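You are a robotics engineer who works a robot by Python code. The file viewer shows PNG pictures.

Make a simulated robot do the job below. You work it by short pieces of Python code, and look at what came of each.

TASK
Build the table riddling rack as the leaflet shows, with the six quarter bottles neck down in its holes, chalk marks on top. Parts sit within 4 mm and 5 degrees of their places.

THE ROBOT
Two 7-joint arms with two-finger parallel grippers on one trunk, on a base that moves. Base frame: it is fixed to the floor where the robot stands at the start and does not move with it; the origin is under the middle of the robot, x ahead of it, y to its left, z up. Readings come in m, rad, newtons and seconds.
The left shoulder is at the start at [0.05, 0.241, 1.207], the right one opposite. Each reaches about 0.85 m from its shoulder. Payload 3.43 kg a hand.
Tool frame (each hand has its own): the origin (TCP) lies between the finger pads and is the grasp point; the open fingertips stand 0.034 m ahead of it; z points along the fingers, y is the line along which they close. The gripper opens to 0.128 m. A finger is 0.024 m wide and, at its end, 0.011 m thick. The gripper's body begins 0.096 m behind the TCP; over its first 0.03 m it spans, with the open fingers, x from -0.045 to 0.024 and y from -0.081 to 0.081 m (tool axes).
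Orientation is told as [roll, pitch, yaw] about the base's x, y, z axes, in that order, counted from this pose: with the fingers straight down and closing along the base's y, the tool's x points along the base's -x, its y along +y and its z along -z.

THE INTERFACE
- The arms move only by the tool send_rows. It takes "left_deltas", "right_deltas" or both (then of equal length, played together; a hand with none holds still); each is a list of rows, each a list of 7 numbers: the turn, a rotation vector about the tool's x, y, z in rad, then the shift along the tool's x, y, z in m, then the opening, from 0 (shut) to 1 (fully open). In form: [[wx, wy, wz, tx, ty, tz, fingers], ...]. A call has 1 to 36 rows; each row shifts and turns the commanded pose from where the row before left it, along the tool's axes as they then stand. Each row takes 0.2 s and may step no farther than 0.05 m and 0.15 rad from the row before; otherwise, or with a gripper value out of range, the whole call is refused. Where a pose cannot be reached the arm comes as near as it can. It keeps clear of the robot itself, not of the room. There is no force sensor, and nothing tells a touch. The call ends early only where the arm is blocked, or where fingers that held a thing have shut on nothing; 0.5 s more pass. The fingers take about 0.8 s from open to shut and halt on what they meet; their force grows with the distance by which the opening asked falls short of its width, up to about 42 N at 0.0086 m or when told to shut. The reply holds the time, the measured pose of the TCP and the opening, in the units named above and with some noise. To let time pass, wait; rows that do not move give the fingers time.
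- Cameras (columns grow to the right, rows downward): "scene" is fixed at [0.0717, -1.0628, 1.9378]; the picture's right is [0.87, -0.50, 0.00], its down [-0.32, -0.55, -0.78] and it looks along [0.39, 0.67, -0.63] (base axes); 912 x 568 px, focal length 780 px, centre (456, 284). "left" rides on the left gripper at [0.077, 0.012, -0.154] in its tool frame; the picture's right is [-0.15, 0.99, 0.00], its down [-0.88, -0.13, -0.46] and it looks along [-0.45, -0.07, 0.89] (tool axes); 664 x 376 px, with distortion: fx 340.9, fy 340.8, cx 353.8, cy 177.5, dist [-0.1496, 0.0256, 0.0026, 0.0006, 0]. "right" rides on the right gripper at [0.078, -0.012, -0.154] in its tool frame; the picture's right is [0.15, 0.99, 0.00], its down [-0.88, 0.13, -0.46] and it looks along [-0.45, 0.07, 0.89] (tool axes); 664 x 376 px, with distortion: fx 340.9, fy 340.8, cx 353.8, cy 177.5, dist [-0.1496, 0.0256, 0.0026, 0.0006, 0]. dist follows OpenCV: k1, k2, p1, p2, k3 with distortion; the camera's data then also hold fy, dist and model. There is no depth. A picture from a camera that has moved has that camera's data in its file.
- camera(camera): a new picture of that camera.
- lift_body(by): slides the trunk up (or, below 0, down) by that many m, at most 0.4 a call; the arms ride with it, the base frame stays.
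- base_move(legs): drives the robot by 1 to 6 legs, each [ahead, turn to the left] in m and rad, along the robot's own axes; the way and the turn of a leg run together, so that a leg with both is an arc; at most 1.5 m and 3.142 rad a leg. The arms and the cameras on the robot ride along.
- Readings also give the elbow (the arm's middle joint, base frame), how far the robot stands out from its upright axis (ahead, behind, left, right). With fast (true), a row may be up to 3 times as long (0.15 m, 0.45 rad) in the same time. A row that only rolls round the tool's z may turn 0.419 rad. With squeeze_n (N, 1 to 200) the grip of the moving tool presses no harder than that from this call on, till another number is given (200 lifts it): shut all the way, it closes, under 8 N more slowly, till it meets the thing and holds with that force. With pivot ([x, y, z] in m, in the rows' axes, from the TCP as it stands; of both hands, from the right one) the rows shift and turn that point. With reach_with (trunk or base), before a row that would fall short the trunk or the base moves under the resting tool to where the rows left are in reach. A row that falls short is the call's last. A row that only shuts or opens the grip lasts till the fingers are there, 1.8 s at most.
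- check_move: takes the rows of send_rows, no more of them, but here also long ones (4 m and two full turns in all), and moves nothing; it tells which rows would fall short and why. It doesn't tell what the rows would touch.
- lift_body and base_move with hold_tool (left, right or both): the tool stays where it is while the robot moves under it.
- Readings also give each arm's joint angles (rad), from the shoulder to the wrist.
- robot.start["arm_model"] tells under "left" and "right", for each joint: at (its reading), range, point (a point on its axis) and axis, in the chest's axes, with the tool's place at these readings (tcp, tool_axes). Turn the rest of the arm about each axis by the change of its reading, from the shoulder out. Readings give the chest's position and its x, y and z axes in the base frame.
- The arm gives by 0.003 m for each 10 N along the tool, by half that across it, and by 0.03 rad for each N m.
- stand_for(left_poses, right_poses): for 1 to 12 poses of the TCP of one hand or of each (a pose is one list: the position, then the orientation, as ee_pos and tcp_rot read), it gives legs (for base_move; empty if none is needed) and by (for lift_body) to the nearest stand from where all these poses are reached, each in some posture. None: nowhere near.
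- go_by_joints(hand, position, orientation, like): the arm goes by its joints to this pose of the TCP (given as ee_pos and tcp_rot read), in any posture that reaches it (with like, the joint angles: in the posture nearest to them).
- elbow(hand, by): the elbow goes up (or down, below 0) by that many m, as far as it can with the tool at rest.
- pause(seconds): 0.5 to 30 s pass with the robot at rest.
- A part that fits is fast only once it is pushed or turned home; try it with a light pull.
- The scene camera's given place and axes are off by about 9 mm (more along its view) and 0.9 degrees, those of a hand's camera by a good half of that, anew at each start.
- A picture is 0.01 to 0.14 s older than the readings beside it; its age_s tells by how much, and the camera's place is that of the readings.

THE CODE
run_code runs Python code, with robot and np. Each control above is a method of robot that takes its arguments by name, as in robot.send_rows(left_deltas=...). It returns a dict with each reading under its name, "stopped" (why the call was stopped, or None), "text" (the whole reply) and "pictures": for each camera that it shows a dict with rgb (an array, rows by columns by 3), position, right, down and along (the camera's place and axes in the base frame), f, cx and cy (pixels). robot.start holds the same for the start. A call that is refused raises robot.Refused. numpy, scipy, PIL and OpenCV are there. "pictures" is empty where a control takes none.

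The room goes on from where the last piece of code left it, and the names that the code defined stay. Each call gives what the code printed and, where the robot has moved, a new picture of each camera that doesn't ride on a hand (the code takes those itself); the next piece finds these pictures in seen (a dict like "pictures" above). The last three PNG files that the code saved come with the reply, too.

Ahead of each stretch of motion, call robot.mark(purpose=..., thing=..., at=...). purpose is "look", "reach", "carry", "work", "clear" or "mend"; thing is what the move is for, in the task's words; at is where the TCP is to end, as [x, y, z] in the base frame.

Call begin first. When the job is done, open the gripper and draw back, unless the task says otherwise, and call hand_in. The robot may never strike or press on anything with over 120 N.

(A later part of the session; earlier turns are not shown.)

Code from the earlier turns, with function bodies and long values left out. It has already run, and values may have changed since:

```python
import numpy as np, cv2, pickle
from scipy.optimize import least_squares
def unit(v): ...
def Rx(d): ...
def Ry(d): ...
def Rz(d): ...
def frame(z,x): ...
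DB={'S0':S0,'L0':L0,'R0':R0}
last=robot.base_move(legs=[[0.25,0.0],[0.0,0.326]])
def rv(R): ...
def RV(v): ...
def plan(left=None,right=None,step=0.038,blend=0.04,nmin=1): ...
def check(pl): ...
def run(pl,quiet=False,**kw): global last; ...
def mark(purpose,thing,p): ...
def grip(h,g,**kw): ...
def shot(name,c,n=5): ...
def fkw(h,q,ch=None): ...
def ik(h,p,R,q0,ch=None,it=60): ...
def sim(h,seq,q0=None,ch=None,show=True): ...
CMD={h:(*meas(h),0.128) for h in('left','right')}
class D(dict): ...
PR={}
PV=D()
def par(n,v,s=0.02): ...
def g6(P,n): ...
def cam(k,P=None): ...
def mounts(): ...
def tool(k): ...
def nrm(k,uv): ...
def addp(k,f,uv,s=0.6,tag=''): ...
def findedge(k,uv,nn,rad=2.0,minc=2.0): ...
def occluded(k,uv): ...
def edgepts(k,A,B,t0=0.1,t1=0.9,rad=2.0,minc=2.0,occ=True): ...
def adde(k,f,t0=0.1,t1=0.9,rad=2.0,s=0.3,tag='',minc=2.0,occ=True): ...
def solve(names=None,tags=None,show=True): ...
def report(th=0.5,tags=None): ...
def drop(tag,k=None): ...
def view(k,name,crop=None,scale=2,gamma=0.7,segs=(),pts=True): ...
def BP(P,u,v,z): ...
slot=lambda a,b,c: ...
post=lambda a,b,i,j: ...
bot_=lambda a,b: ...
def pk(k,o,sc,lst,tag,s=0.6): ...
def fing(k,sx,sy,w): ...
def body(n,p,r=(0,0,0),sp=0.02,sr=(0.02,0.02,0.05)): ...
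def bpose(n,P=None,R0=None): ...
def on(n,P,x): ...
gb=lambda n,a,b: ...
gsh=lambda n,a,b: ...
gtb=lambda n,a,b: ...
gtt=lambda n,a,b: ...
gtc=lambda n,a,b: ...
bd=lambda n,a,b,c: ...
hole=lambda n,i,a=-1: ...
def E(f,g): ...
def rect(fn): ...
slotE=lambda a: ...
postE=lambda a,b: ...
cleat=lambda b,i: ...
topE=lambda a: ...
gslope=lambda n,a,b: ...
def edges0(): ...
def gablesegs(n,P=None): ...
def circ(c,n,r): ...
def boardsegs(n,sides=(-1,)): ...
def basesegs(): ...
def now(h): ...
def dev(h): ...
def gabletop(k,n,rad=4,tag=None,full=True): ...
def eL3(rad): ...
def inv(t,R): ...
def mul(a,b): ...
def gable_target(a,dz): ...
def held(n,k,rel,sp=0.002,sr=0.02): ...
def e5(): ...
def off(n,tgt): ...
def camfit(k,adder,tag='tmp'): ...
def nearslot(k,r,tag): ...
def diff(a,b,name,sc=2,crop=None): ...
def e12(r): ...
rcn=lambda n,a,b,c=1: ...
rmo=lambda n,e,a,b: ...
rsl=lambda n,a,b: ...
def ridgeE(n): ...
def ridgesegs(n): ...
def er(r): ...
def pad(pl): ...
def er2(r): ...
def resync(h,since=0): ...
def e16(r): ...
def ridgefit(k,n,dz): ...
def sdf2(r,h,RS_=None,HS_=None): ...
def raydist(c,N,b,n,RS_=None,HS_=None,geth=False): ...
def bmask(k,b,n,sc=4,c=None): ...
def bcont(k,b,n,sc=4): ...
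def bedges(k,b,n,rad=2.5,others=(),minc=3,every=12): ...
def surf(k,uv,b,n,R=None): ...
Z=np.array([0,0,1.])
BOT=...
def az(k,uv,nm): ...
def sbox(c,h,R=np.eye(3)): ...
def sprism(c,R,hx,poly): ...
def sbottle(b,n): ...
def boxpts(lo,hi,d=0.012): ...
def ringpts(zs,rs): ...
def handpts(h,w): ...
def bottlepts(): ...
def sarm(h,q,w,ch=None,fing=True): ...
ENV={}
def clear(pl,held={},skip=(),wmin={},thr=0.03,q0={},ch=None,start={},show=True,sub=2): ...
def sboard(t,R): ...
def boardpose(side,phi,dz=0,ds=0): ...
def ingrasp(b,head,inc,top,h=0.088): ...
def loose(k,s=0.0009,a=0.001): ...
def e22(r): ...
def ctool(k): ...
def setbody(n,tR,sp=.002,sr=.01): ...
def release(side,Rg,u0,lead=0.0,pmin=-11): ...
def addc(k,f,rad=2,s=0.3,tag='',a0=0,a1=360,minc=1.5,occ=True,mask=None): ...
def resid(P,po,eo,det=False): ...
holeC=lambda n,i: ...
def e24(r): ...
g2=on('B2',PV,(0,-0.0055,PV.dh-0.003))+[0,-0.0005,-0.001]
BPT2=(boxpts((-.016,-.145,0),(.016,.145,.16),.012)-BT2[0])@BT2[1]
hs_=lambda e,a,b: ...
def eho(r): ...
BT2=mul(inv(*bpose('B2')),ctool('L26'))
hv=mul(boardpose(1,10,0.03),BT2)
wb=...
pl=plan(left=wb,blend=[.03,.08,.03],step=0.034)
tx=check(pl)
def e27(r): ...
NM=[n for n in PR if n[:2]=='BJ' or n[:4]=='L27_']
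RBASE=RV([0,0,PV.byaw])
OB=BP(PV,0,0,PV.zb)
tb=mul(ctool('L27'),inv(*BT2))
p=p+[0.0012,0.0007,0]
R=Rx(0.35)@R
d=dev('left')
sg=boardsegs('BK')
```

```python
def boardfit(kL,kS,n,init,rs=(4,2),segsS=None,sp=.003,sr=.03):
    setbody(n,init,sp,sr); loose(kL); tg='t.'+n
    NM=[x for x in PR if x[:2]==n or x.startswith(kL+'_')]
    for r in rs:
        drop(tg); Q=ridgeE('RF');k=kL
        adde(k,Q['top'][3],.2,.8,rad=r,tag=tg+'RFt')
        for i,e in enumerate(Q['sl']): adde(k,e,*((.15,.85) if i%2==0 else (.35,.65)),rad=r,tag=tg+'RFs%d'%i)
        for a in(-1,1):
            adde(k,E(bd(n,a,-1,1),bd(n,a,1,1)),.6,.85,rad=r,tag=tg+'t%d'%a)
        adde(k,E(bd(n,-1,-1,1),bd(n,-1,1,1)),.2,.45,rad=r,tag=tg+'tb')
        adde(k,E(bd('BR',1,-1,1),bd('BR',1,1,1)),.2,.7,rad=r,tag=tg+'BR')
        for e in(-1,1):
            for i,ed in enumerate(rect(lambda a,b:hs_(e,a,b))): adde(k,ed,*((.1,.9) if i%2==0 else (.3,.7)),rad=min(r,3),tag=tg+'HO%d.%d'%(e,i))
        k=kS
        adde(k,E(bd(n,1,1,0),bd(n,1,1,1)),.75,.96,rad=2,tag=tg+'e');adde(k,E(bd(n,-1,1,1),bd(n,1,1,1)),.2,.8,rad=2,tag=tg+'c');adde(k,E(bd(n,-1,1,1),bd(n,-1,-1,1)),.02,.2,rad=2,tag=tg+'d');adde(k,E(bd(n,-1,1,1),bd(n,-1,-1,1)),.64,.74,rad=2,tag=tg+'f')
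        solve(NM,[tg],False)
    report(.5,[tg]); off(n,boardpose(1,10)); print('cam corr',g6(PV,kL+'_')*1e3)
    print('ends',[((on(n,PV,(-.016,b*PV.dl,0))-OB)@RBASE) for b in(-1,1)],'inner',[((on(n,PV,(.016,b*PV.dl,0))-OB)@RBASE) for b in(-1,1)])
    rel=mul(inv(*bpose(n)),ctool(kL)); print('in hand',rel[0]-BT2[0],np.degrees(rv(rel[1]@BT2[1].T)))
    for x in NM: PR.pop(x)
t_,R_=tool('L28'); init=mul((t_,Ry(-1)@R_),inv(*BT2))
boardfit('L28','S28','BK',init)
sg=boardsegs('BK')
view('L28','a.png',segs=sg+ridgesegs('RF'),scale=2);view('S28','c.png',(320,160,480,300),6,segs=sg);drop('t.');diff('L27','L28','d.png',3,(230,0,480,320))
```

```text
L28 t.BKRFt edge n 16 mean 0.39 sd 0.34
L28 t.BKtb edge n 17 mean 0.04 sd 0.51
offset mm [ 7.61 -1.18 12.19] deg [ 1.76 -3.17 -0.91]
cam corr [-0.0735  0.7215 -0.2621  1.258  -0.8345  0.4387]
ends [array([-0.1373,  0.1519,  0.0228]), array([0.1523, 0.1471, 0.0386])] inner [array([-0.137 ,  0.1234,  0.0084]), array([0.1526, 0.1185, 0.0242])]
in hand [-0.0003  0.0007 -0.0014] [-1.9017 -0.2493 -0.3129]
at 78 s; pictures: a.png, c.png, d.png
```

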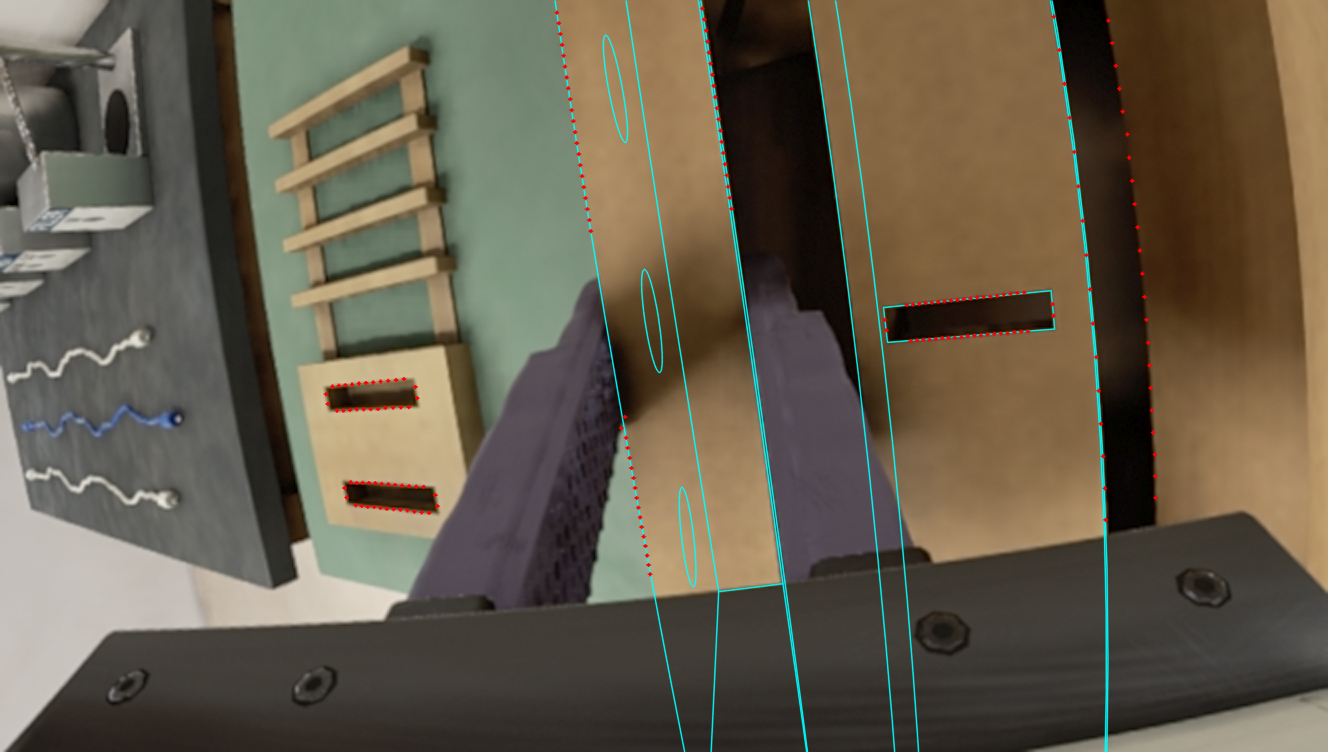

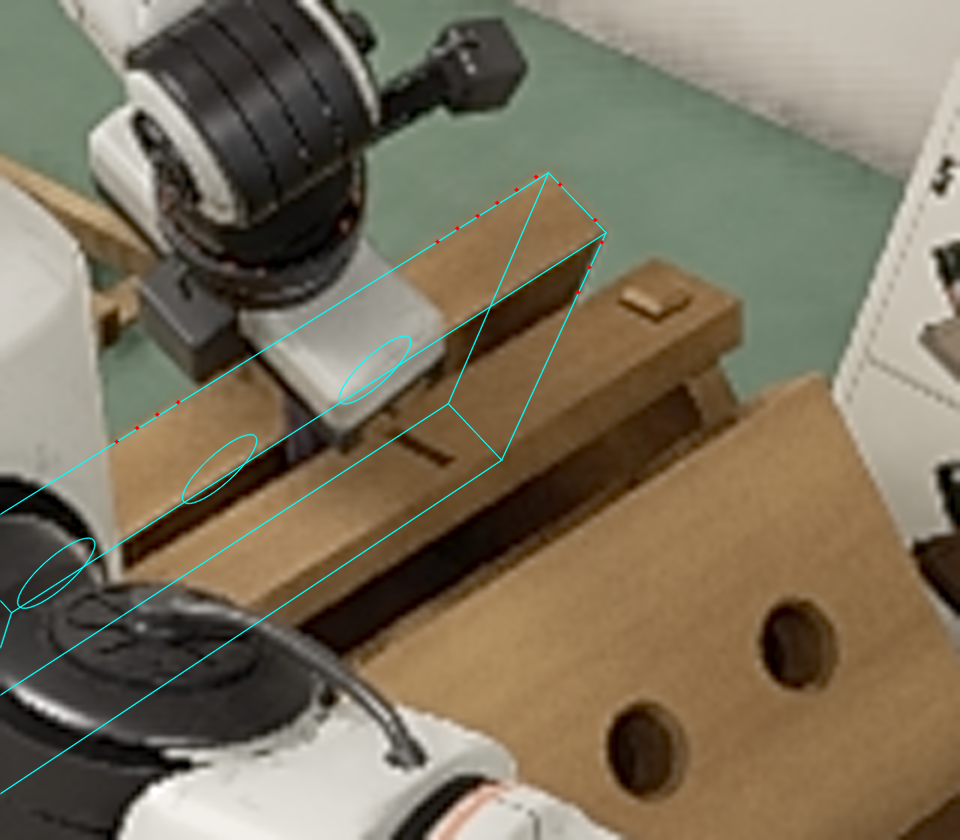

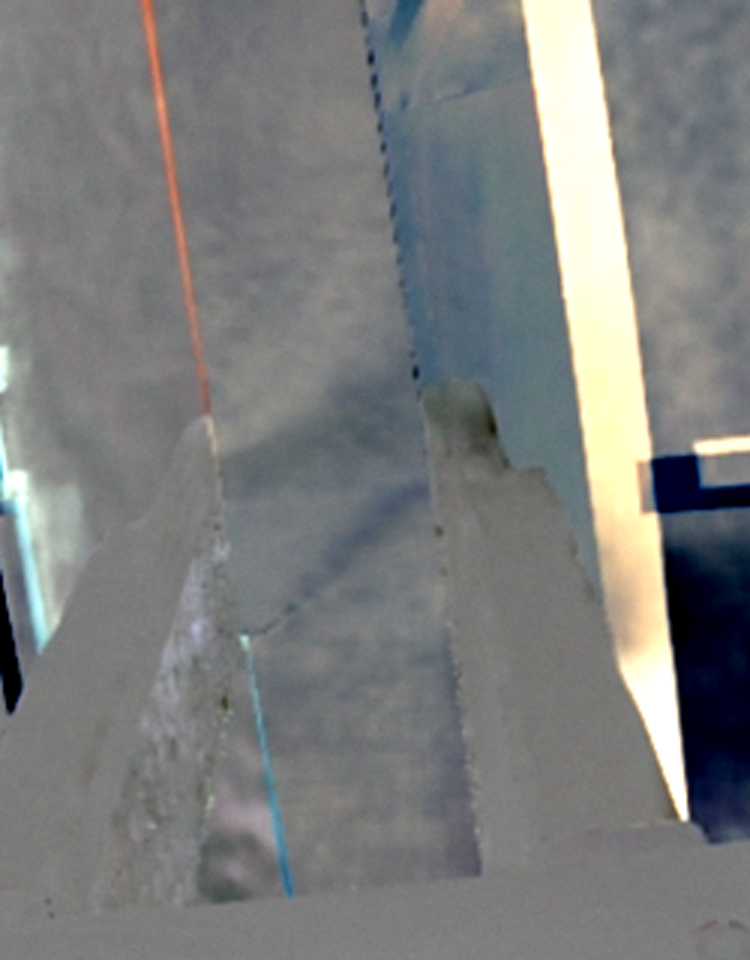

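```python
BT3=mul(inv(*bpose('BK')),ctool('L28'))
BT3=(np.r_[0,BT3[0][1:]],Rx(-1.9)@BT2[1])
hv=mul(boardpose(1,10,0.027),BT3)
p,R,_=CMD['left']; print(p,hv[0])
tp=hv[0]+[0.0003,-0.0005,0.0015]; tR=Rx(0.35)@hv[1]
mark('mend','left board of the riddling rack',tp)
run(plan(left=[(p+[0,0,0.018],R,0),(tp,tR,0)],step=0.009,blend=0.006)); dev('left')
shot('L29','left');shot('S29','scene')
boardfit('L29','S29','BM',mul(tool('L29'),inv(*BT3)),sp=.002,sr=.01)
sg=boardsegs('BM')
view('L29','a.png',segs=sg+ridgesegs('RF'),scale=2);view('S29','c.png',(320,160,480,300),6,segs=sg);drop('t.')
```

```text
[0.6516 0.0268 0.9802] [0.6511 0.0278 1.0066]
left p [0.6522 0.0289 1.0095] err mm [0.8 1.6 1.4] rot deg [-0.15  0.11 -0.09] w 0.032 
   q [1.93, 0.239, -1.895, 1.974, 1.518, -1.672, -1.56] elb [0.5742 0.2181 1.3089]
  t 79.8 chest [ 0.2386 -0.079   1.2064] stopped None
left true p [0.6515 0.0282 1.0082] dev mm [0.13 0.86 0.09] deg [-0.24  0.07  0.05]
L29 t.BMRFt edge n 18 mean 0.38 sd 0.37
offset mm [ 0.79  0.5  28.71] deg [ 0.26 -0.27  0.15]
cam corr [-0.4561 -0.5187 -0.0075  0.8002 -1.2884  0.5029]
ends [array([-0.1443,  0.1509,  0.0462]), array([0.1457, 0.1517, 0.0475])] inner [array([-0.1442,  0.122 ,  0.0325]), array([0.1459, 0.1227, 0.0339])]
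in hand [-0.0003  0.0005 -0.0013] [-2.1091 -0.0875 -0.2835]
at 80 s; pictures: scene, a.png, c.png
```

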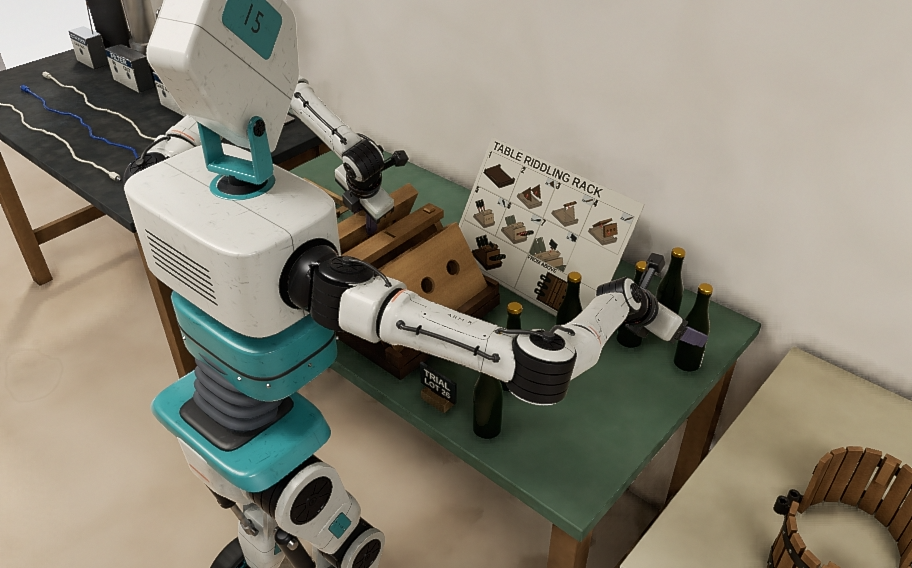

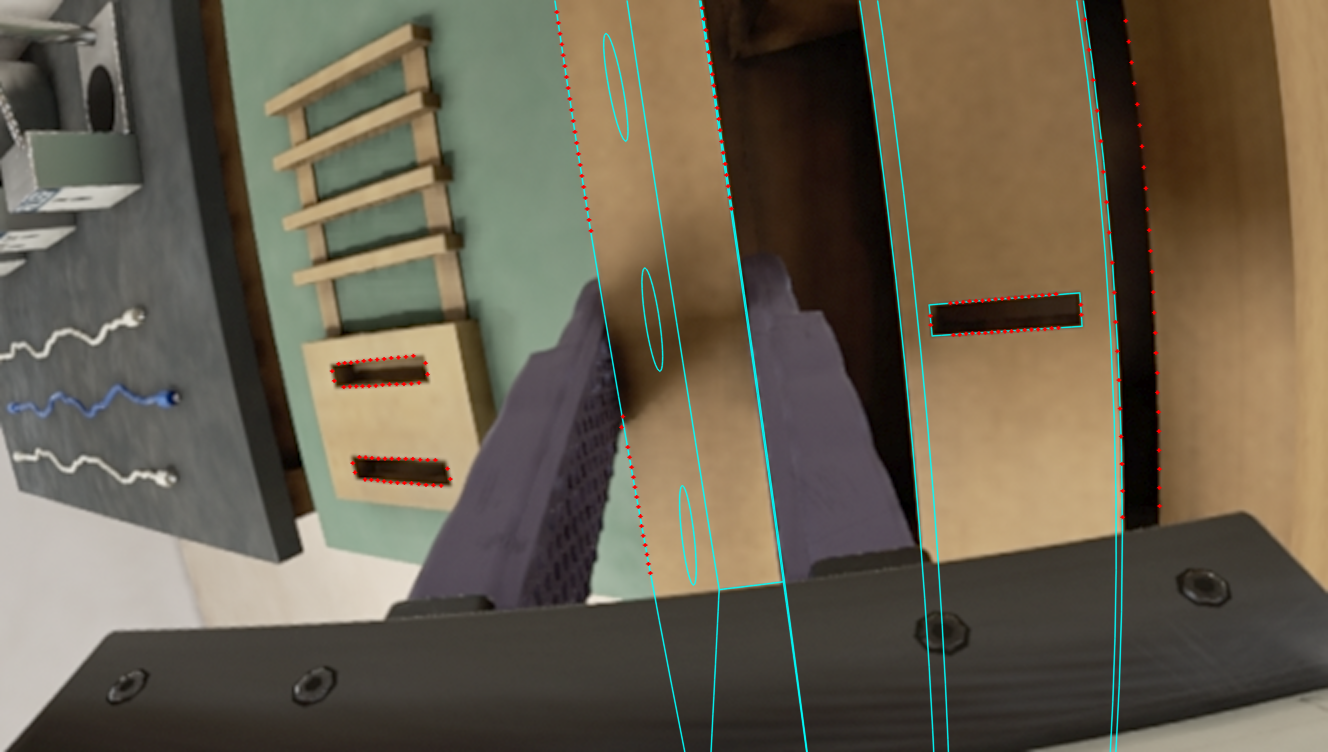

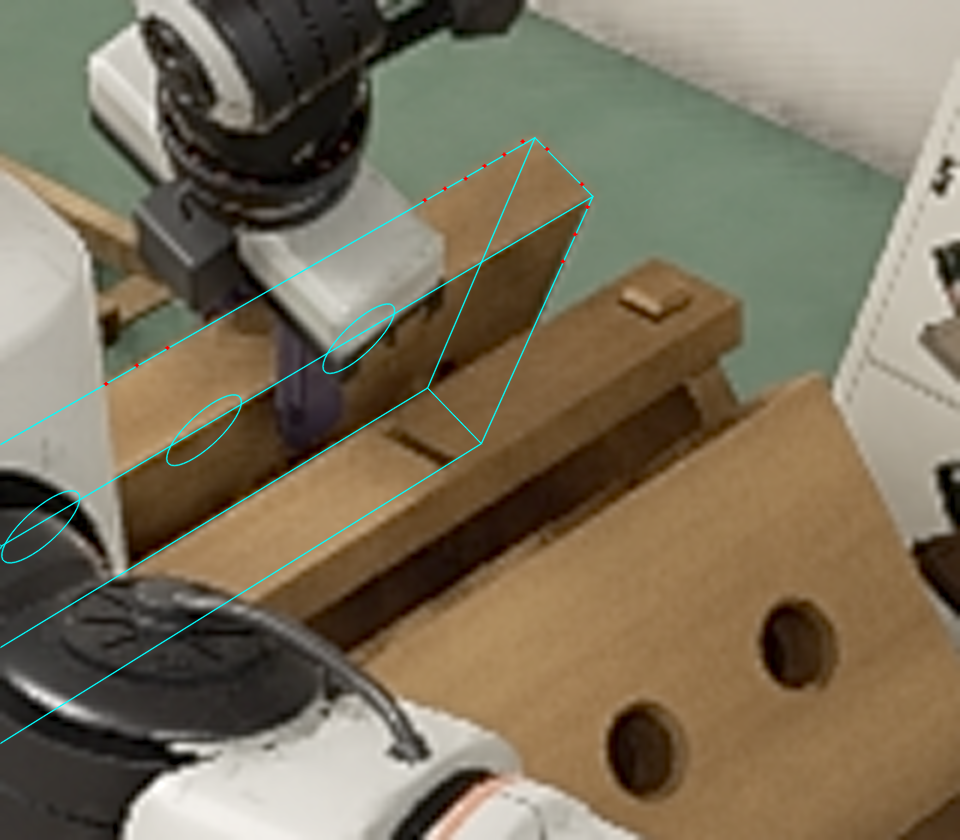

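```python
BT3=mul(inv(*bpose('BM')),ctool('L29'))
p,R,_=CMD['left']; p=p+[-0.0016,-0.0003,0]
mark('carry','left board of the riddling rack',p-[0,0,0.028])
run({'left':[(p-[0,0,d],R,0) for d in(0.001,0.003,0.0055)]}); dev('left')
shot('L30','left');shot('S30','scene')
boardfit('L30','S30','BN',mul(tool('L30'),inv(*BT3)),sp=.002,sr=.004);drop('t.')
eu=((bpose('BN')[0]-OB)@RBASE)[0]
if -0.0012<eu<0.0003:
    run({'left':[(p-[0,0,d],R,0) for d in(0.007,0.009,0.011,0.013)]}); dev('left')
    shot('L31','left');shot('S31','scene')
    boardfit('L31','S31','BO',mul(tool('L31'),inv(*BT3)),sp=.002,sr=.004);drop('t.')
```

```text
left p [0.6503 0.0276 1.003 ] err mm [0.5 0.6 0.4] rot deg [-0.15  0.11 -0.09] w 0.032 
   q [1.922, 0.234, -1.902, 1.979, 1.508, -1.667, -1.546] elb [0.5756 0.2184 1.306 ]
  t 81.0 chest [ 0.2386 -0.079   1.2064] stopped None
left true p [0.6499 0.0277 1.0036] dev mm [0.13 0.71 0.97] deg [-0.24  0.03  0.02]
L30 t.BNBR edge n 25 mean -0.46 sd 0.25
offset mm [-0.7   0.17 23.28] deg [ 0.23 -0.3   0.14]
cam corr [-0.3081 -0.3476 -0.9259  1.3056 -2.0716  0.4727]
ends [array([-0.1458,  0.1506,  0.0407]), array([0.1442, 0.1513, 0.0422])] inner [array([-0.1457,  0.1217,  0.027 ]), array([0.1444, 0.1223, 0.0285])]
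in hand [-0.0003  0.0007 -0.0014] [-2.0551 -0.0183 -0.2938]
left p [0.6493 0.0258 0.9961] err mm [-0.4 -1.2  1. ] rot deg [-0.11 -0.02  0.22] w 0.032 
   q [1.906, 0.225, -1.913, 1.977, 1.492, -1.66, -1.536] elb [0.5729 0.2136 1.3016]
  t 82.2 chest [ 0.2386 -0.079   1.2064] stopped None
left true p [0.6495 0.0266 0.9951] dev mm [-0.33 -0.39  0.01] deg [-0.21  0.02 -0.  ]
L31 t.BORFt edge n 16 mean 0.46 sd 0.29
S31 t.BOf edge n 3 mean 0.65 sd 0.88
offset mm [-1.17 -1.13 16.08] deg [ 0.25 -0.28  0.13]
cam corr [-0.2352 -0.4545  0.4053  0.5481 -0.762   0.1751]
ends [array([-0.1462,  0.1493,  0.0335]), array([0.1438, 0.15  , 0.0349])] inner [array([-0.1461,  0.1204,  0.0199]), array([0.1439, 0.121 , 0.0213])]
in hand [-0.0002  0.0006 -0.0013] [-2.0789 -0.0719 -0.2696]
at 82 s; pictures: scene
```

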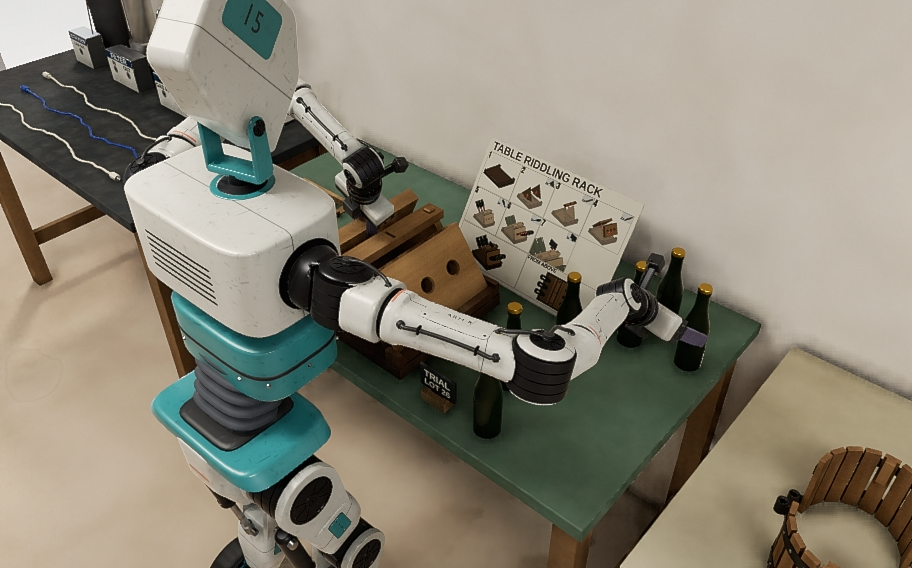

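```python
p,R,_=CMD['left']; p=p+[0.0004,0.0013,0]
run({'left':[(p-[0,0,d],R,0) for d in(0.003,0.008,0.013,0.0165,0.0185)]}); dev('left')
shot('L32','left');shot('S32','scene')
boardfit('L32','S32','BQ',mul(tool('L32'),inv(*BT3)),sp=.002,sr=.004);drop('t.')
p,R,_=CMD['left']
rel=release(1,R,np.array([-0.0048,0.0005,0.0]),pmin=-17)
st=(p+[0,0.0005,0.002],R,0.036)
print(p);print(np.array([r[0] for r in rel]))
clear({'left':rel},start={'left':st}); print(check({'left':[st]+rel}))
for r_,phi in zip(rel,[10,10,10,9.5,8.5,7,5.2,3.4,1.9,1,.8,0]):
    X=handpts('left',r_[2])['fing']; Xo=X[X[:,1]<0]@r_[1].T+r_[0]; Xi=X[X[:,1]>0]@r_[1].T+r_[0]
    print(round(sboard(*boardpose(1,phi))(Xo).min()*1e3,1),round(ENV['ridge'](Xi).min()*1e3,1),end=' | ')
```

```text
left p [0.6503 0.0261 0.9805] err mm [ 0.1 -2.2  3.9] rot deg [0.58 0.52 0.28] w 0.032 
   q [1.874, 0.209, -1.936, 1.955, 1.473, -1.653, -1.532] elb [0.5813 0.2068 1.2935]
  t 83.4 chest [ 0.2372 -0.0802  1.2069] stopped None
left true p [0.6497 0.0252 0.9805] dev mm [-0.48 -3.07  3.84] deg [0.57 0.66 0.23]
L32 t.BQRFt edge n 15 mean 0.50 sd 0.25
S32 t.BQf edge n 3 mean -0.40 sd 0.94
offset mm [-2.18  0.54  1.55] deg [1.01 0.34 0.31]
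cam corr [-0.017   0.8557 -0.0137  2.4524  0.0933  0.5095]
ends [array([-0.1472,  0.1504,  0.0208]), array([0.1428, 0.152 , 0.019 ])] inner [array([-0.1472,  0.1216,  0.0067]), array([0.1429, 0.1232, 0.005 ])]
in hand [-0.0003  0.0007 -0.0012] [-2.013  -0.1107 -0.2528]
[0.6502 0.0283 0.9766]
[[0.65   0.0297 0.9883]
 [0.65   0.0329 0.9945]
 [0.6501 0.038  0.999 ]
 [0.6502 0.0431 1.0001]
 [0.6502 0.0465 0.9968]
 [0.6502 0.0473 0.9906]
 [0.6502 0.045  0.9829]
 [0.6501 0.0421 0.9759]
 [0.6501 0.0396 0.9721]
 [0.6501 0.0385 0.9712]
 [0.6501 0.0402 0.9775]
 [0.6502 0.0446 0.9919]]
left maxerr 0.0002 q [ 1.78  0.9  -1.8   2.26  1.36 -1.09 -1.69] margins [1.06 0.64 0.63 0.25 1.39 0.37 1.31] elb [0.487 0.394 1.246]
  clear: l.fing-ridge 5mm@0.5; l.body-ridge 28mm@0.5 | rows 12
every row is in reach
9.8 6.6 | 18.0 8.2 | 26.8 10.3 | 33.4 11.4 | 35.1 11.7 | 31.8 11.2 | 23.5 9.5 | 15.8 7.7 | 11.6 6.0 | 10.5 5.4 | 15.7 5.5 | 28.7 5.6 |
at 83 s; pictures: scene
```

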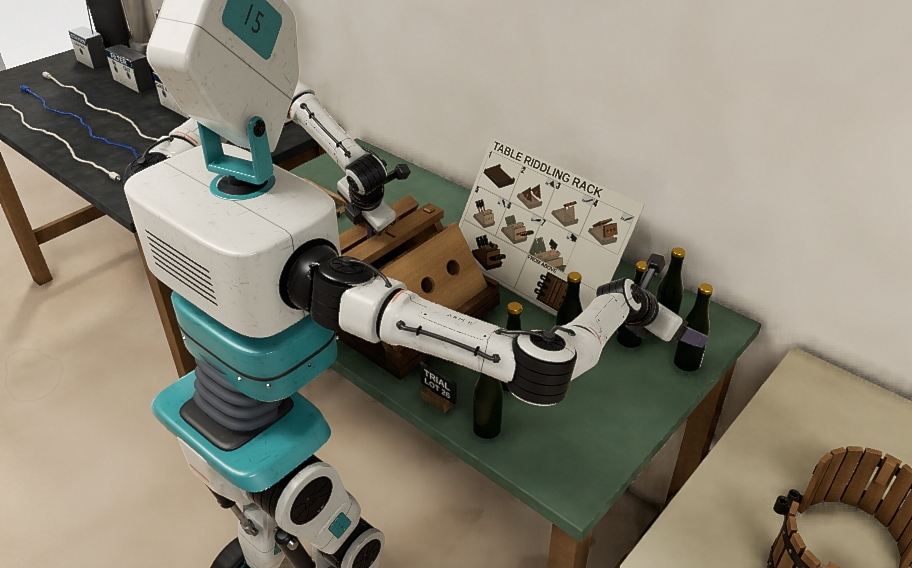

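```python
rel=release(1,R,np.array([-0.0045,0.0005,-0.001]),pmin=-17)
mark('carry','left board of the riddling rack',rel[-1][0])
run({'left':[(st[0],R,0),st]},quiet=True); print(last['left_grip_width'])
run({'left':rel}); dev('left')
shot('L33','left');shot('S33','scene'); mounts()
setbody('BL',boardpose(1,0),sp=.002,sr=.01)
sg=boardsegs('BL')
view('L33','a.png',segs=sg+ridgesegs('RF')+basesegs(),scale=2.4);view('S33','c.png',(320,160,480,300),6,segs=sg)
```

```text
0.0363
left p [0.651  0.0447 0.9922] err mm [0.5 0.2 1.3] rot deg [ 0.14 -0.14 -0.1 ] w 0.0842 
   q [1.792, 0.901, -1.817, 2.258, 1.365, -1.084, -1.696] elb [0.4856 0.3922 1.2473]
  t 87.7 chest [ 0.2375 -0.0805  1.2063] stopped None
left true p [0.6497 0.0435 0.9918] dev mm [-0.8  -1.1   0.91] deg [ 0.09 -0.19 -0.11]
at 88 s; pictures: scene, a.png, c.png
```

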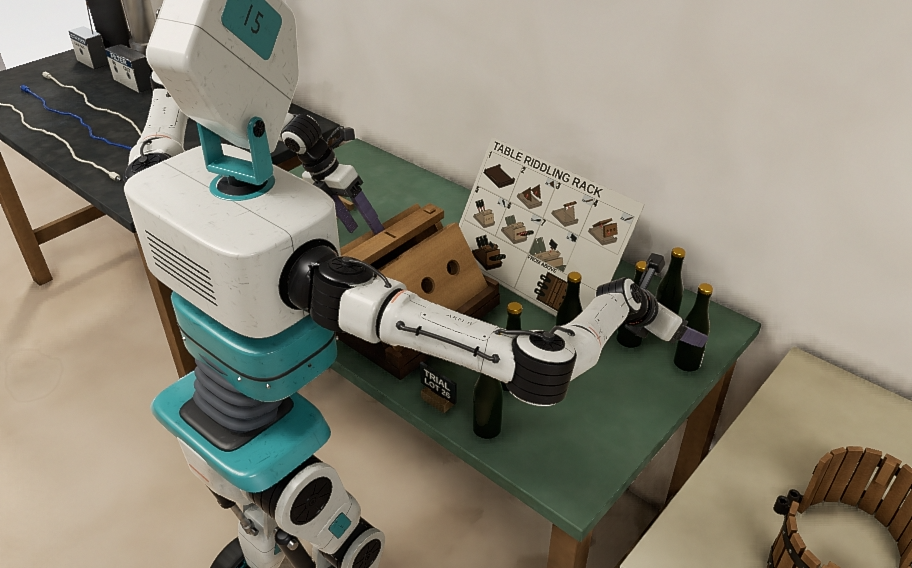

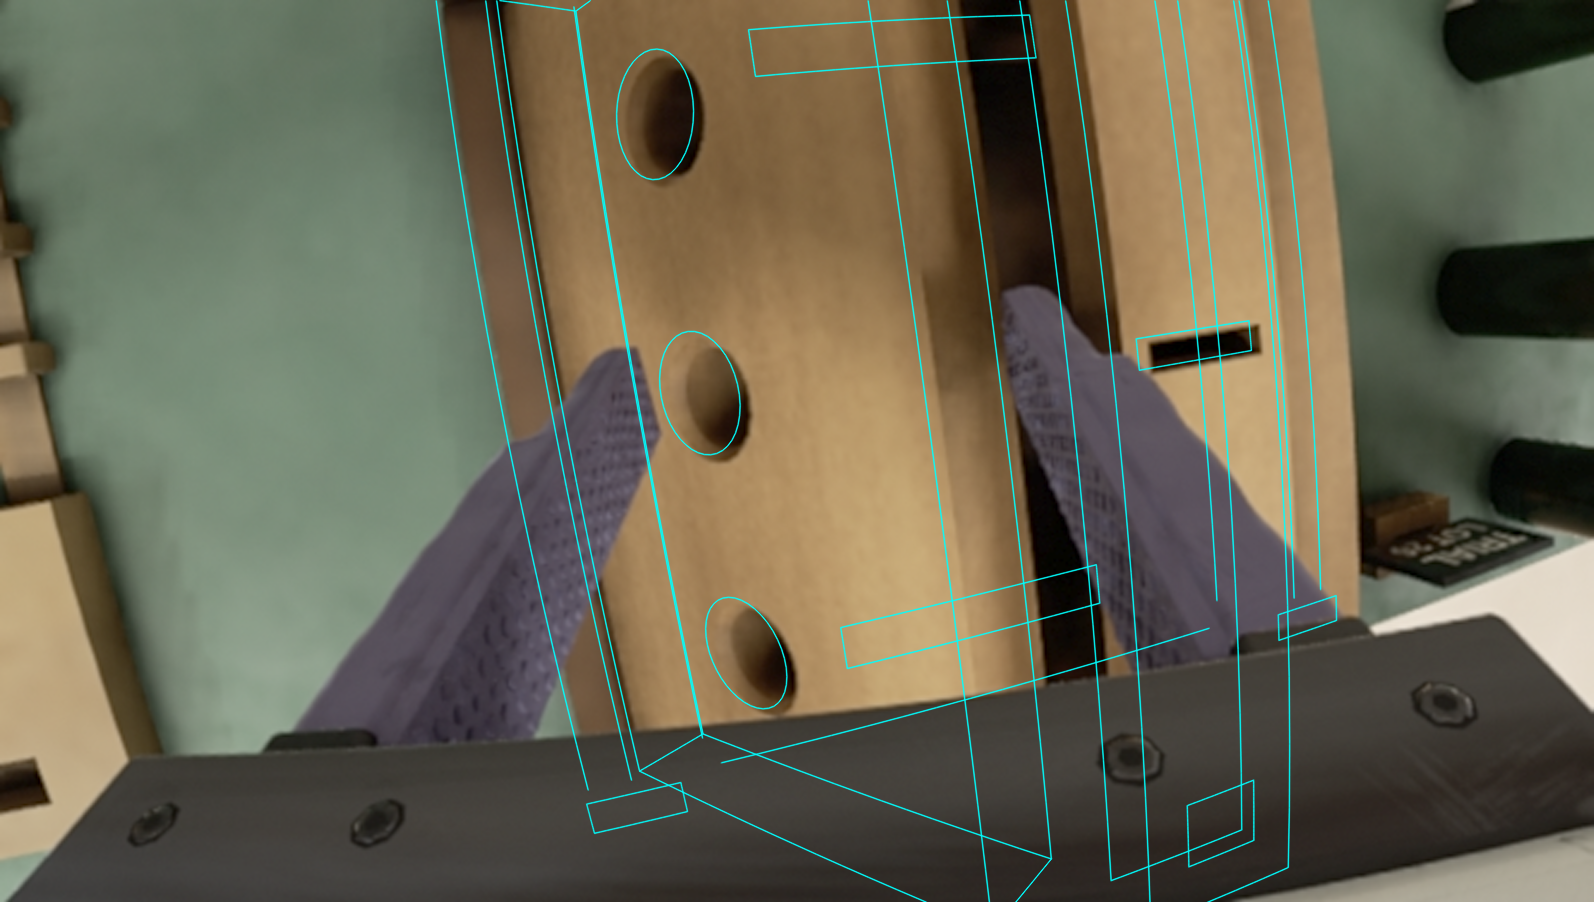

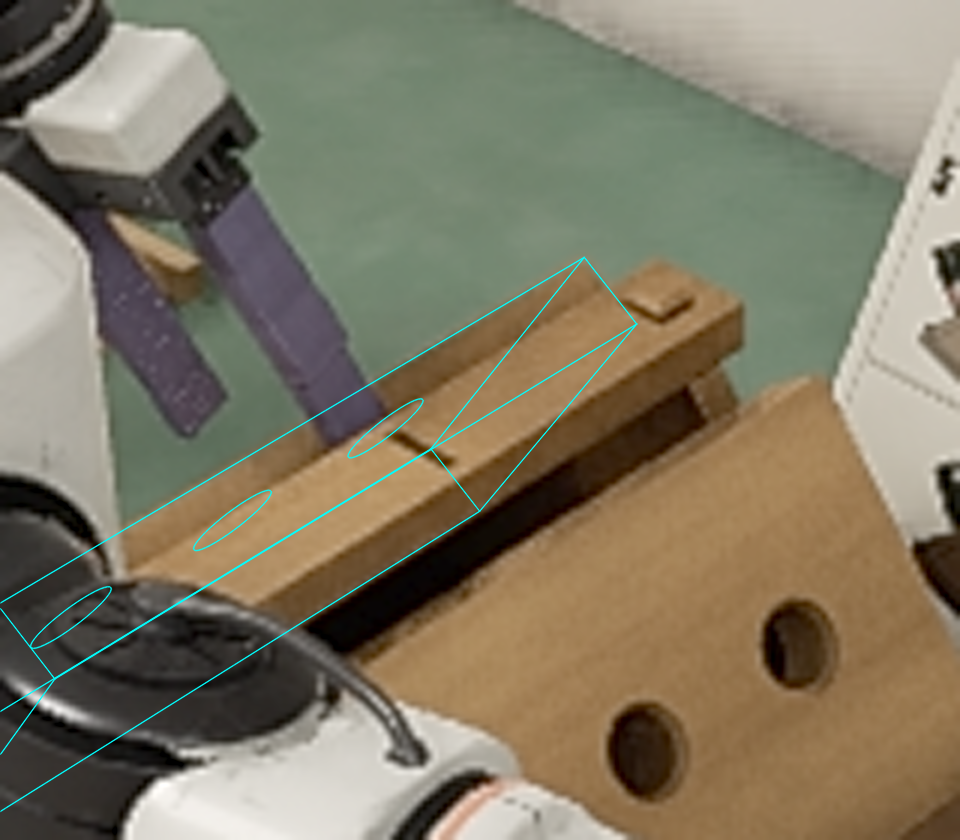

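```python
loose('L33'); PV['L33_1']=0.002
setbody('RG',bpose('RF'),sp=.001,sr=.004)
def e33(r):
    drop('e.x33')
    Q=ridgeE('RG');k='L33';n='BL';tg='e.x33'
    adde(k,Q['top'][3],.2,.65,rad=r,tag=tg+'RFt3');adde(k,Q['top'][1],.55,.85,rad=r,tag=tg+'RFt1');adde(k,Q['bot'][1],.6,.85,rad=r,tag=tg+'RFb1')
    for i,e in enumerate(Q['sl']): adde(k,e,*((.15,.85) if i%2==0 else (.35,.65)),rad=r,tag=tg+'RFs%d'%i)
    for a,c in((-1,1),(1,1),(-1,0)): adde(k,E(bd(n,a,-1,c),bd(n,a,1,c)),.1,.95,rad=r,tag=tg+'t%d%d'%(a,c))
    adde(k,E(bd('BR',-1,-1,1),bd('BR',-1,1,1)),.1,.7,rad=r,tag=tg+'BR')
    adde(k,cleat(1,2),.1,.95,rad=r,tag=tg+'cl2')
    for i in(-1,0,1): addc(k,holeC(n,i),r,tag=tg+'hole%d'%i)
    k='S33'
    adde(k,E(bd(n,-1,1,1),bd(n,-1,-1,1)),.02,.3,rad=1.5,tag=tg+'d');adde(k,E(bd(n,-1,1,1),bd(n,-1,-1,1)),.52,.78,rad=1.5,tag=tg+'f')
    adde(k,Q['top'][2],.15,.85,rad=1.5,tag=tg+'RFe')
e33(3.5);solve([n for n in PR if n[:2] in('BL','RG') or n[:4]=='L33_'],['e.x33'],show=False);e33(2);solve(show=False);report(.5,['e.x33'])
RBASE=RV([0,0,PV.byaw]); OB=BP(PV,0,0,PV.zb)
off('BL',boardpose(1,0));off('BR',boardpose(-1,0));off('RG',(OB+[0,0,PV.gh],RBASE))
print(g6(PV,'left')*1e3,g6(PV,'right')*1e3)
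for k in DB:
    if k+'_0' in PR: print(k,(g6(PV,k+'_')*1e3).round(1),end='; ')
ENV['BL']=sboard(*bpose('BL'));ENV['BR']=sboard(*bpose('BR'))
view('L33','a.png',(240,0,360,310),segs=boardsegs('BL'),scale=4);diff('S25','S33','d.png',4,(330,180,530,390))
pickle.dump((DB,dict(PV),PR,CMD,BOT),open('state.pkl','wb'))
```

```text
L33 e.x33hole-1 edge n 14 mean -0.19 sd 0.84
offset mm [-1.23 -0.24  0.8 ] deg [ 0.17  0.09 -0.01]
offset mm [0.14 0.38 1.07] deg [-0.1   0.05  0.03]
offset mm [-0.94 -0.42  0.65] deg [ 0.24 -0.1  -0.01]
[ 6.3188 -0.1535 11.024   7.2374 -1.1842  4.931 ] [-1.63    2.4419  3.6396  8.0455 -1.312   0.8977]
L0 [ 0.1 -0.4 -0.4 -0.  -0.6  0.3]; R0 [ 0.1 -0.5 -0.5 -0.  -0.6  0.1]; L1 [ 0.1  0.7  0.4 -0.7 -0.3 -0.1]; R1 [ 0.   0.5  0.7  0.2  1.4 -1.7]; L2 [-0.2 -0.2 -1.3 -0.5 -0.1  2.3]; L3 [-0.4  0.5  1.   0.8 -0.1  0. ]; L5 [ 0.2  0.6 -0.2  0.2  0.7  0. ]; R5 [0.  0.3 0.2 0.1 0.2 0.5]; L11 [ 0.6  1.1 -0.3  0.5  0.1 -0.6]; L12 [ 0.5  0.3  0.6 -0.2  1.8 -4.1]; L14 [ 0.4 -0.9  0.4 -0.5 -0.3 -0.7]; R14 [-0.3  0.2 -0.6  0.2  0.1  0. ]; R15 [ 1.5 -0.4  0.6 -0.3 -0.1  0.1]; R16 [-1.1 -0.3 -0.3 -0.2 -0.6  0.5]; L22 [ 0.7 -0.2 -0.2 -0.4 -0.4 -1.6]; L24 [ 1.9 -0.9 -0.4  0.3  0.5  0.9]; L25 [ 0.   0.4  0.   0.1 -0.   0.1]; L26 [ 0.4 -0.4  0.5 -0.3 -0.2 -0.2]; L27 [-0.2 -0.5 -0.5  0.9 -0.5  1.6]; L33 [ 1.1  1.6 -0.4  0.1  0.1  0.5];
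at 88 s; pictures: a.png, d.png
```

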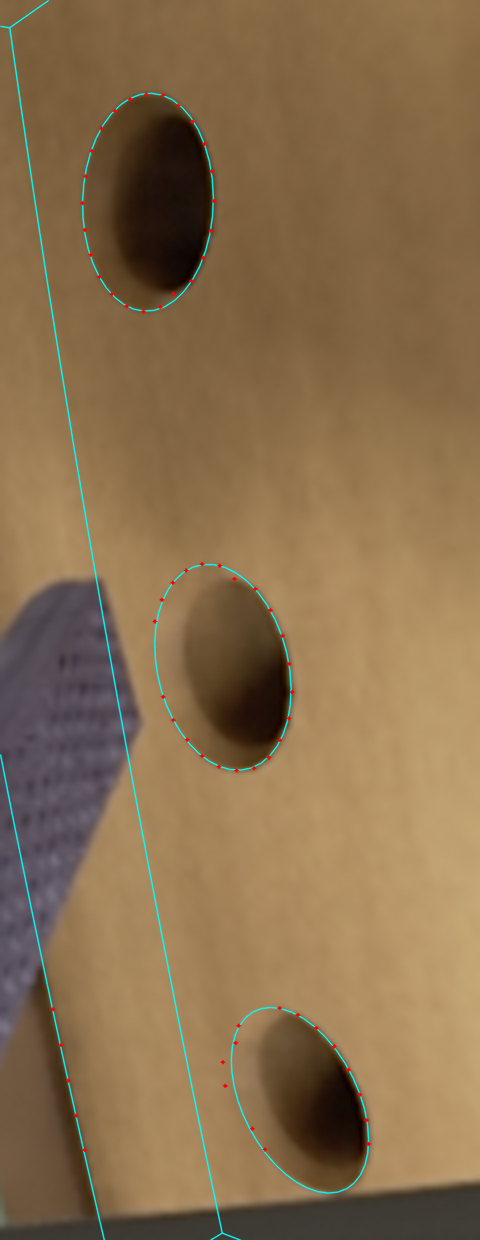

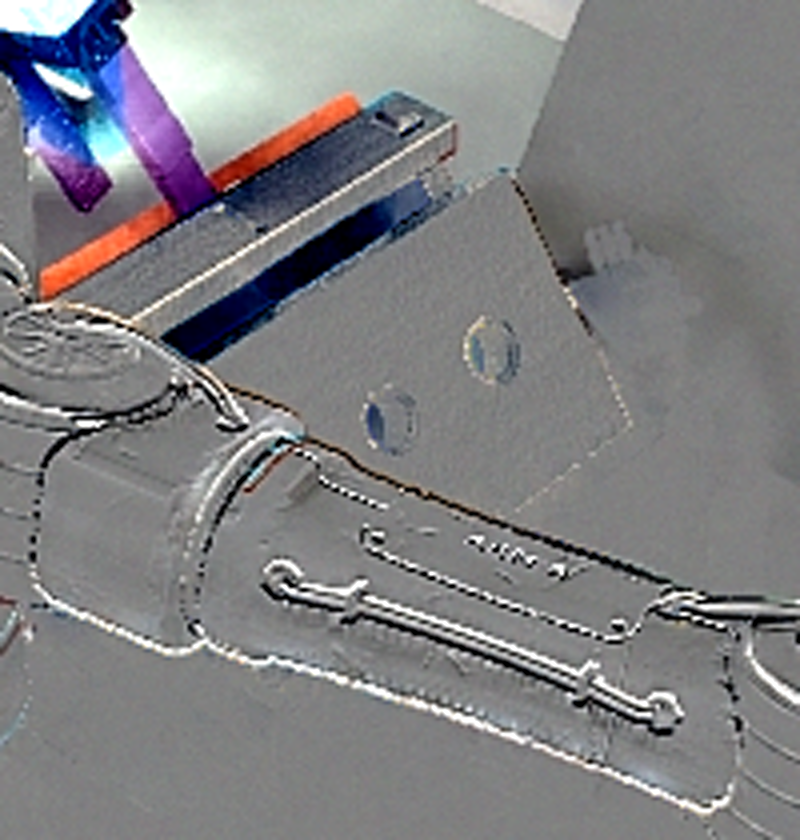

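```python
MK={'b1':-30,'b2':-80.5,'b3':20,'b4':20,'b5':115,'b6':-70}
HR=0.012; HSEAT=0.141
def bframe(nm): return BOT[nm].copy(),Rz(MK[nm])
def recv(B,rho,back=0): return mul(B,(np.array([0,0,HR-back]),Rz(rho)))
def holepose(side,i,out=0,droop=0):
    n='BL' if side>0 else 'BR'; c=hole(n,i*side)(PV); ax=bpose(n)[1][:,0]; ax=RV(RBASE[:,0]*np.radians(-side*droop))@ax
    return c-ax*(HSEAT+out),frame(ax,Z)
def handpose(G,b,n,gam):
    # bottle pose with the giver's wrist at angle gam (about n) from the top
    e=-G[1][:,2]; a=np.degrees(np.arctan2(e[1],e[0]))
    return np.array(b,float),frame(n,Z)@Rz(gam-a)
def back(tR,d): return tR[0]-tR[1][:,2]*d,tR[1]
def planfrom(start,**kw):
    sv=dict(CMD); CMD.update(start)
    try: return plan(**kw)
    finally: CMD.update(sv)
def rollway(a,b,roll,fr,offs=None):
    # waypoints from pose a to b, rolling by 'roll' degrees about the tool z on the way
    Rb=b[1]@Rz(-roll); out=[]
    for j,f in enumerate(fr):
        out.append((a[0]+(b[0]-a[0])*f+(np.array(offs[j]) if offs else 0),a[1]@RV(rv(a[1].T@Rb)*f)@Rz(roll*f),a[2]+(b[2]-a[2])*f))
    return out
def twist(Ra,Rb):
    ax=np.cross(Ra[:,2],Rb[:,2]); s=np.linalg.norm(ax); S=RV(ax/max(s,1e-9)*np.arctan2(s,Ra[:,2]@Rb[:,2])); M=(S@Ra).T@Rb; return np.degrees(np.arctan2(M[1,0],M[0,0]))
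def fitbottle(ks,b,n,sp=(.003,.003,.0005),sa=1e-4,others=(),rads=(5,3,2),hr=(-1,1),masks={},minc=3,show=True):
    F0=frame(n,[1,0,.01]); s=np.r_[np.ones(3)*sp,sa,sa]; x=np.zeros(5)
    un=lambda x:(b+x[:3]*s[:3],unit(n+F0[:,:2]@(x[3:]*s[3:])))
    for r in rads:
        ob=[]
        for k in ks:
            e=bedges(k,*un(x),r if DB[k]['cam']!='scene' else min(r,2),others,minc)
            if len(e) and k in masks: e=e[masks[k][e[:,1].astype(int),e[:,0].astype(int)]==0]
            if len(e):
                N=nrm(k,e); h=raydist(cam(k),N,*un(x),geth=True)[1]; ok=(h>hr[0])&(h<hr[1]); ob.append((cam(k),N[ok],k,e[ok]))
        def F(x): return np.r_[np.concatenate([(raydist(c,N,*un(x))+0.35)/0.8 for c,N,_,_ in ob]),x]
        x=least_squares(F,x,loss='cauchy',f_scale=1.0,max_nfev=12,jac=lambda x:np.stack([(F(x+.01*np.eye(5)[i])-f0)/.01 for f0 in[F(x)] for i in range(5)],1)).x
    for c,N,k,e in ob:
        d=raydist(c,N,*un(x)); DB[k]['_e']=e
        if show: print('  ',k,len(d),'res',d.mean().round(2),d.std().round(2),end='')
    if show: print('  shift mm',((un(x)[0]-b)*1e3).round(2),'tilt deg',np.degrees(np.cross(n,un(x)[1])).round(2))
    return un(x)
shot('R33','right'); dev('right')
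b_,_=fitbottle(['R33'],BOT['b6'],Z); tR=tool('R33'); print('rel cmd',b_-tR[0]+CMD['right'][0]-BOT['b6'])
for nm in('b4','b5'): fitbottle(['R33'],BOT[nm],Z)
B0=bframe('b6'); g=ingrasp(BOT['b6'],-12,50,True); G=mul(inv(*B0),g)
BPTS=lambda G:(bottlepts()-G[0])@G[1]
for bb,nn,gam in [((.70,0.02,1.15),(0.1,-.95,-.25),50),((.68,0.0,1.14),(0.15,-.95,-.15),35)]:
    H=handpose(G,bb,nn,gam); gh=mul(H,G); print('---',bb,gh[0],gh[1][:,2])
    plr=planfrom({'right':(*g,0.)},right=[(g[0]+[-0.02,0,0.14],g[1],0),([0.80,-0.48,1.15],g[1]@RV(rv(g[1].T@gh[1])*.4),0),(*gh,0)],blend=[.05,.1],step=.04)
    rc=recv(H,-40,0.09)
    pll=plan(left=[(CMD['left'][0]+[0,0.02,0.09],CMD['left'][1],0.084),(*rc,0.085)],blend=.04,step=.04,nmin=len(plr['right']))
    q0={'right':ik('right',*g,last['right_joint angles'])[0]}
    qq,_=clear(pad({**plr,**pll}),held={'right':BPTS(G)},wmin={'right':.053},skip=['b6'],start={'right':(*g,0.)},q0=q0)
    a=(*recv(H,-40),0.); b=(*recv(holepose(1,1,0.075),-40),0.); tw=twist(a[1],b[1]); tw-=360*(tw>0); print('twist',tw)
    pl=planfrom({'left':a},left=rollway(a,b,tw,[.33,.66,1],[(0,.02,.03),(0,.04,.04),(0,0,0)]),blend=.15,step=.042)
    clear(pl,held={'left':BPTS((np.array([0,0,HR]),np.eye(3)))},wmin={'left':.053},start={'left':a},q0={'left':ik('left',a[0],a[1],qq['left'])[0]})
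```

```text
right true p [ 0.8369 -0.6155  0.9529] dev mm [-1.28  1.03  0.38] deg [-0.06 -0.05 -0.21]
   R33 132 res -0.46 0.67  shift mm [ 2.42  0.13 -5.61] tilt deg [ 0.  0. -0.]
rel cmd [ 0.0037 -0.0009 -0.006 ]
   R33 87 res -0.4 0.85  shift mm [0.09 0.99 0.15] tilt deg [-0. -0.  0.]
   R33 80 res -0.41 0.52  shift mm [ 6.04  1.5  -8.1 ] tilt deg [ 0. -0.  0.]
--- (0.7, 0.02, 1.15) [ 0.7089 -0.0647  1.1277] [ 0.5055  0.8038 -0.3136]
left maxerr 0.0002 q [ 1.51  1.25 -1.43  1.78  2.78 -1.01 -0.45] margins [1.   1.31 0.75 0.25 0.09 0.64 1.19] elb [0.398 0.451 1.202]
right maxerr 0.0002 q [ 1.29  0.85 -1.28  2.22 -2.27  0.6   2.87] margins [1.23 1.25 0.9  0.29 0.6  0.86 0.13] elb [ 0.505 -0.538  1.151]
  clear: r.held-table 4mm@0.5; l.fing-BL 6mm@0.5; l.fing-ridge 6mm@0.5; r.held-b4 25mm@7 | rows 25
twist -169.1299690776377
left maxerr 0.0001 q [ 1.75  1.08 -2.    1.22  2.72 -1.38  2.14] margins [1.19 1.37 0.57 0.66 0.14 0.62 0.87] elb [0.444 0.428 1.228]
  clear: l.held-BL 14mm@24 | rows 24
--- (0.68, 0.0, 1.14) [ 0.6936 -0.0859  1.1264] [ 0.3199  0.7914 -0.521 ]
left maxerr 0.0002 q [ 1.16  1.32 -1.16  1.95  2.8  -0.84 -0.27] margins [1.   1.24 0.75 0.25 0.06 0.63 1.2 ] elb [0.372 0.458 1.176]
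right maxerr 0.0002 q [ 1.63  0.89 -1.49  2.11 -1.54  0.64  2.5 ] margins [1.19 1.29 0.9  0.4  0.85 0.68 0.5 ] elb [ 0.501 -0.548  1.22 ]
  clear: r.held-table 4mm@0.5; l.fing-BL 6mm@0.5; l.fing-ridge 6mm@0.5; r.held-b4 29mm@7 | rows 27
twist -153.27329419968572
left maxerr 0.0002 q [ 1.58  1.1  -1.72  1.22  2.59 -1.42  2.21] margins [1.39 1.32 0.85 0.53 0.19 0.58 0.79] elb [0.44  0.431 1.205]
  clear: l.held-BL 14mm@22 | rows 22
at 88 s; pictures: none, as the robot has not moved
```

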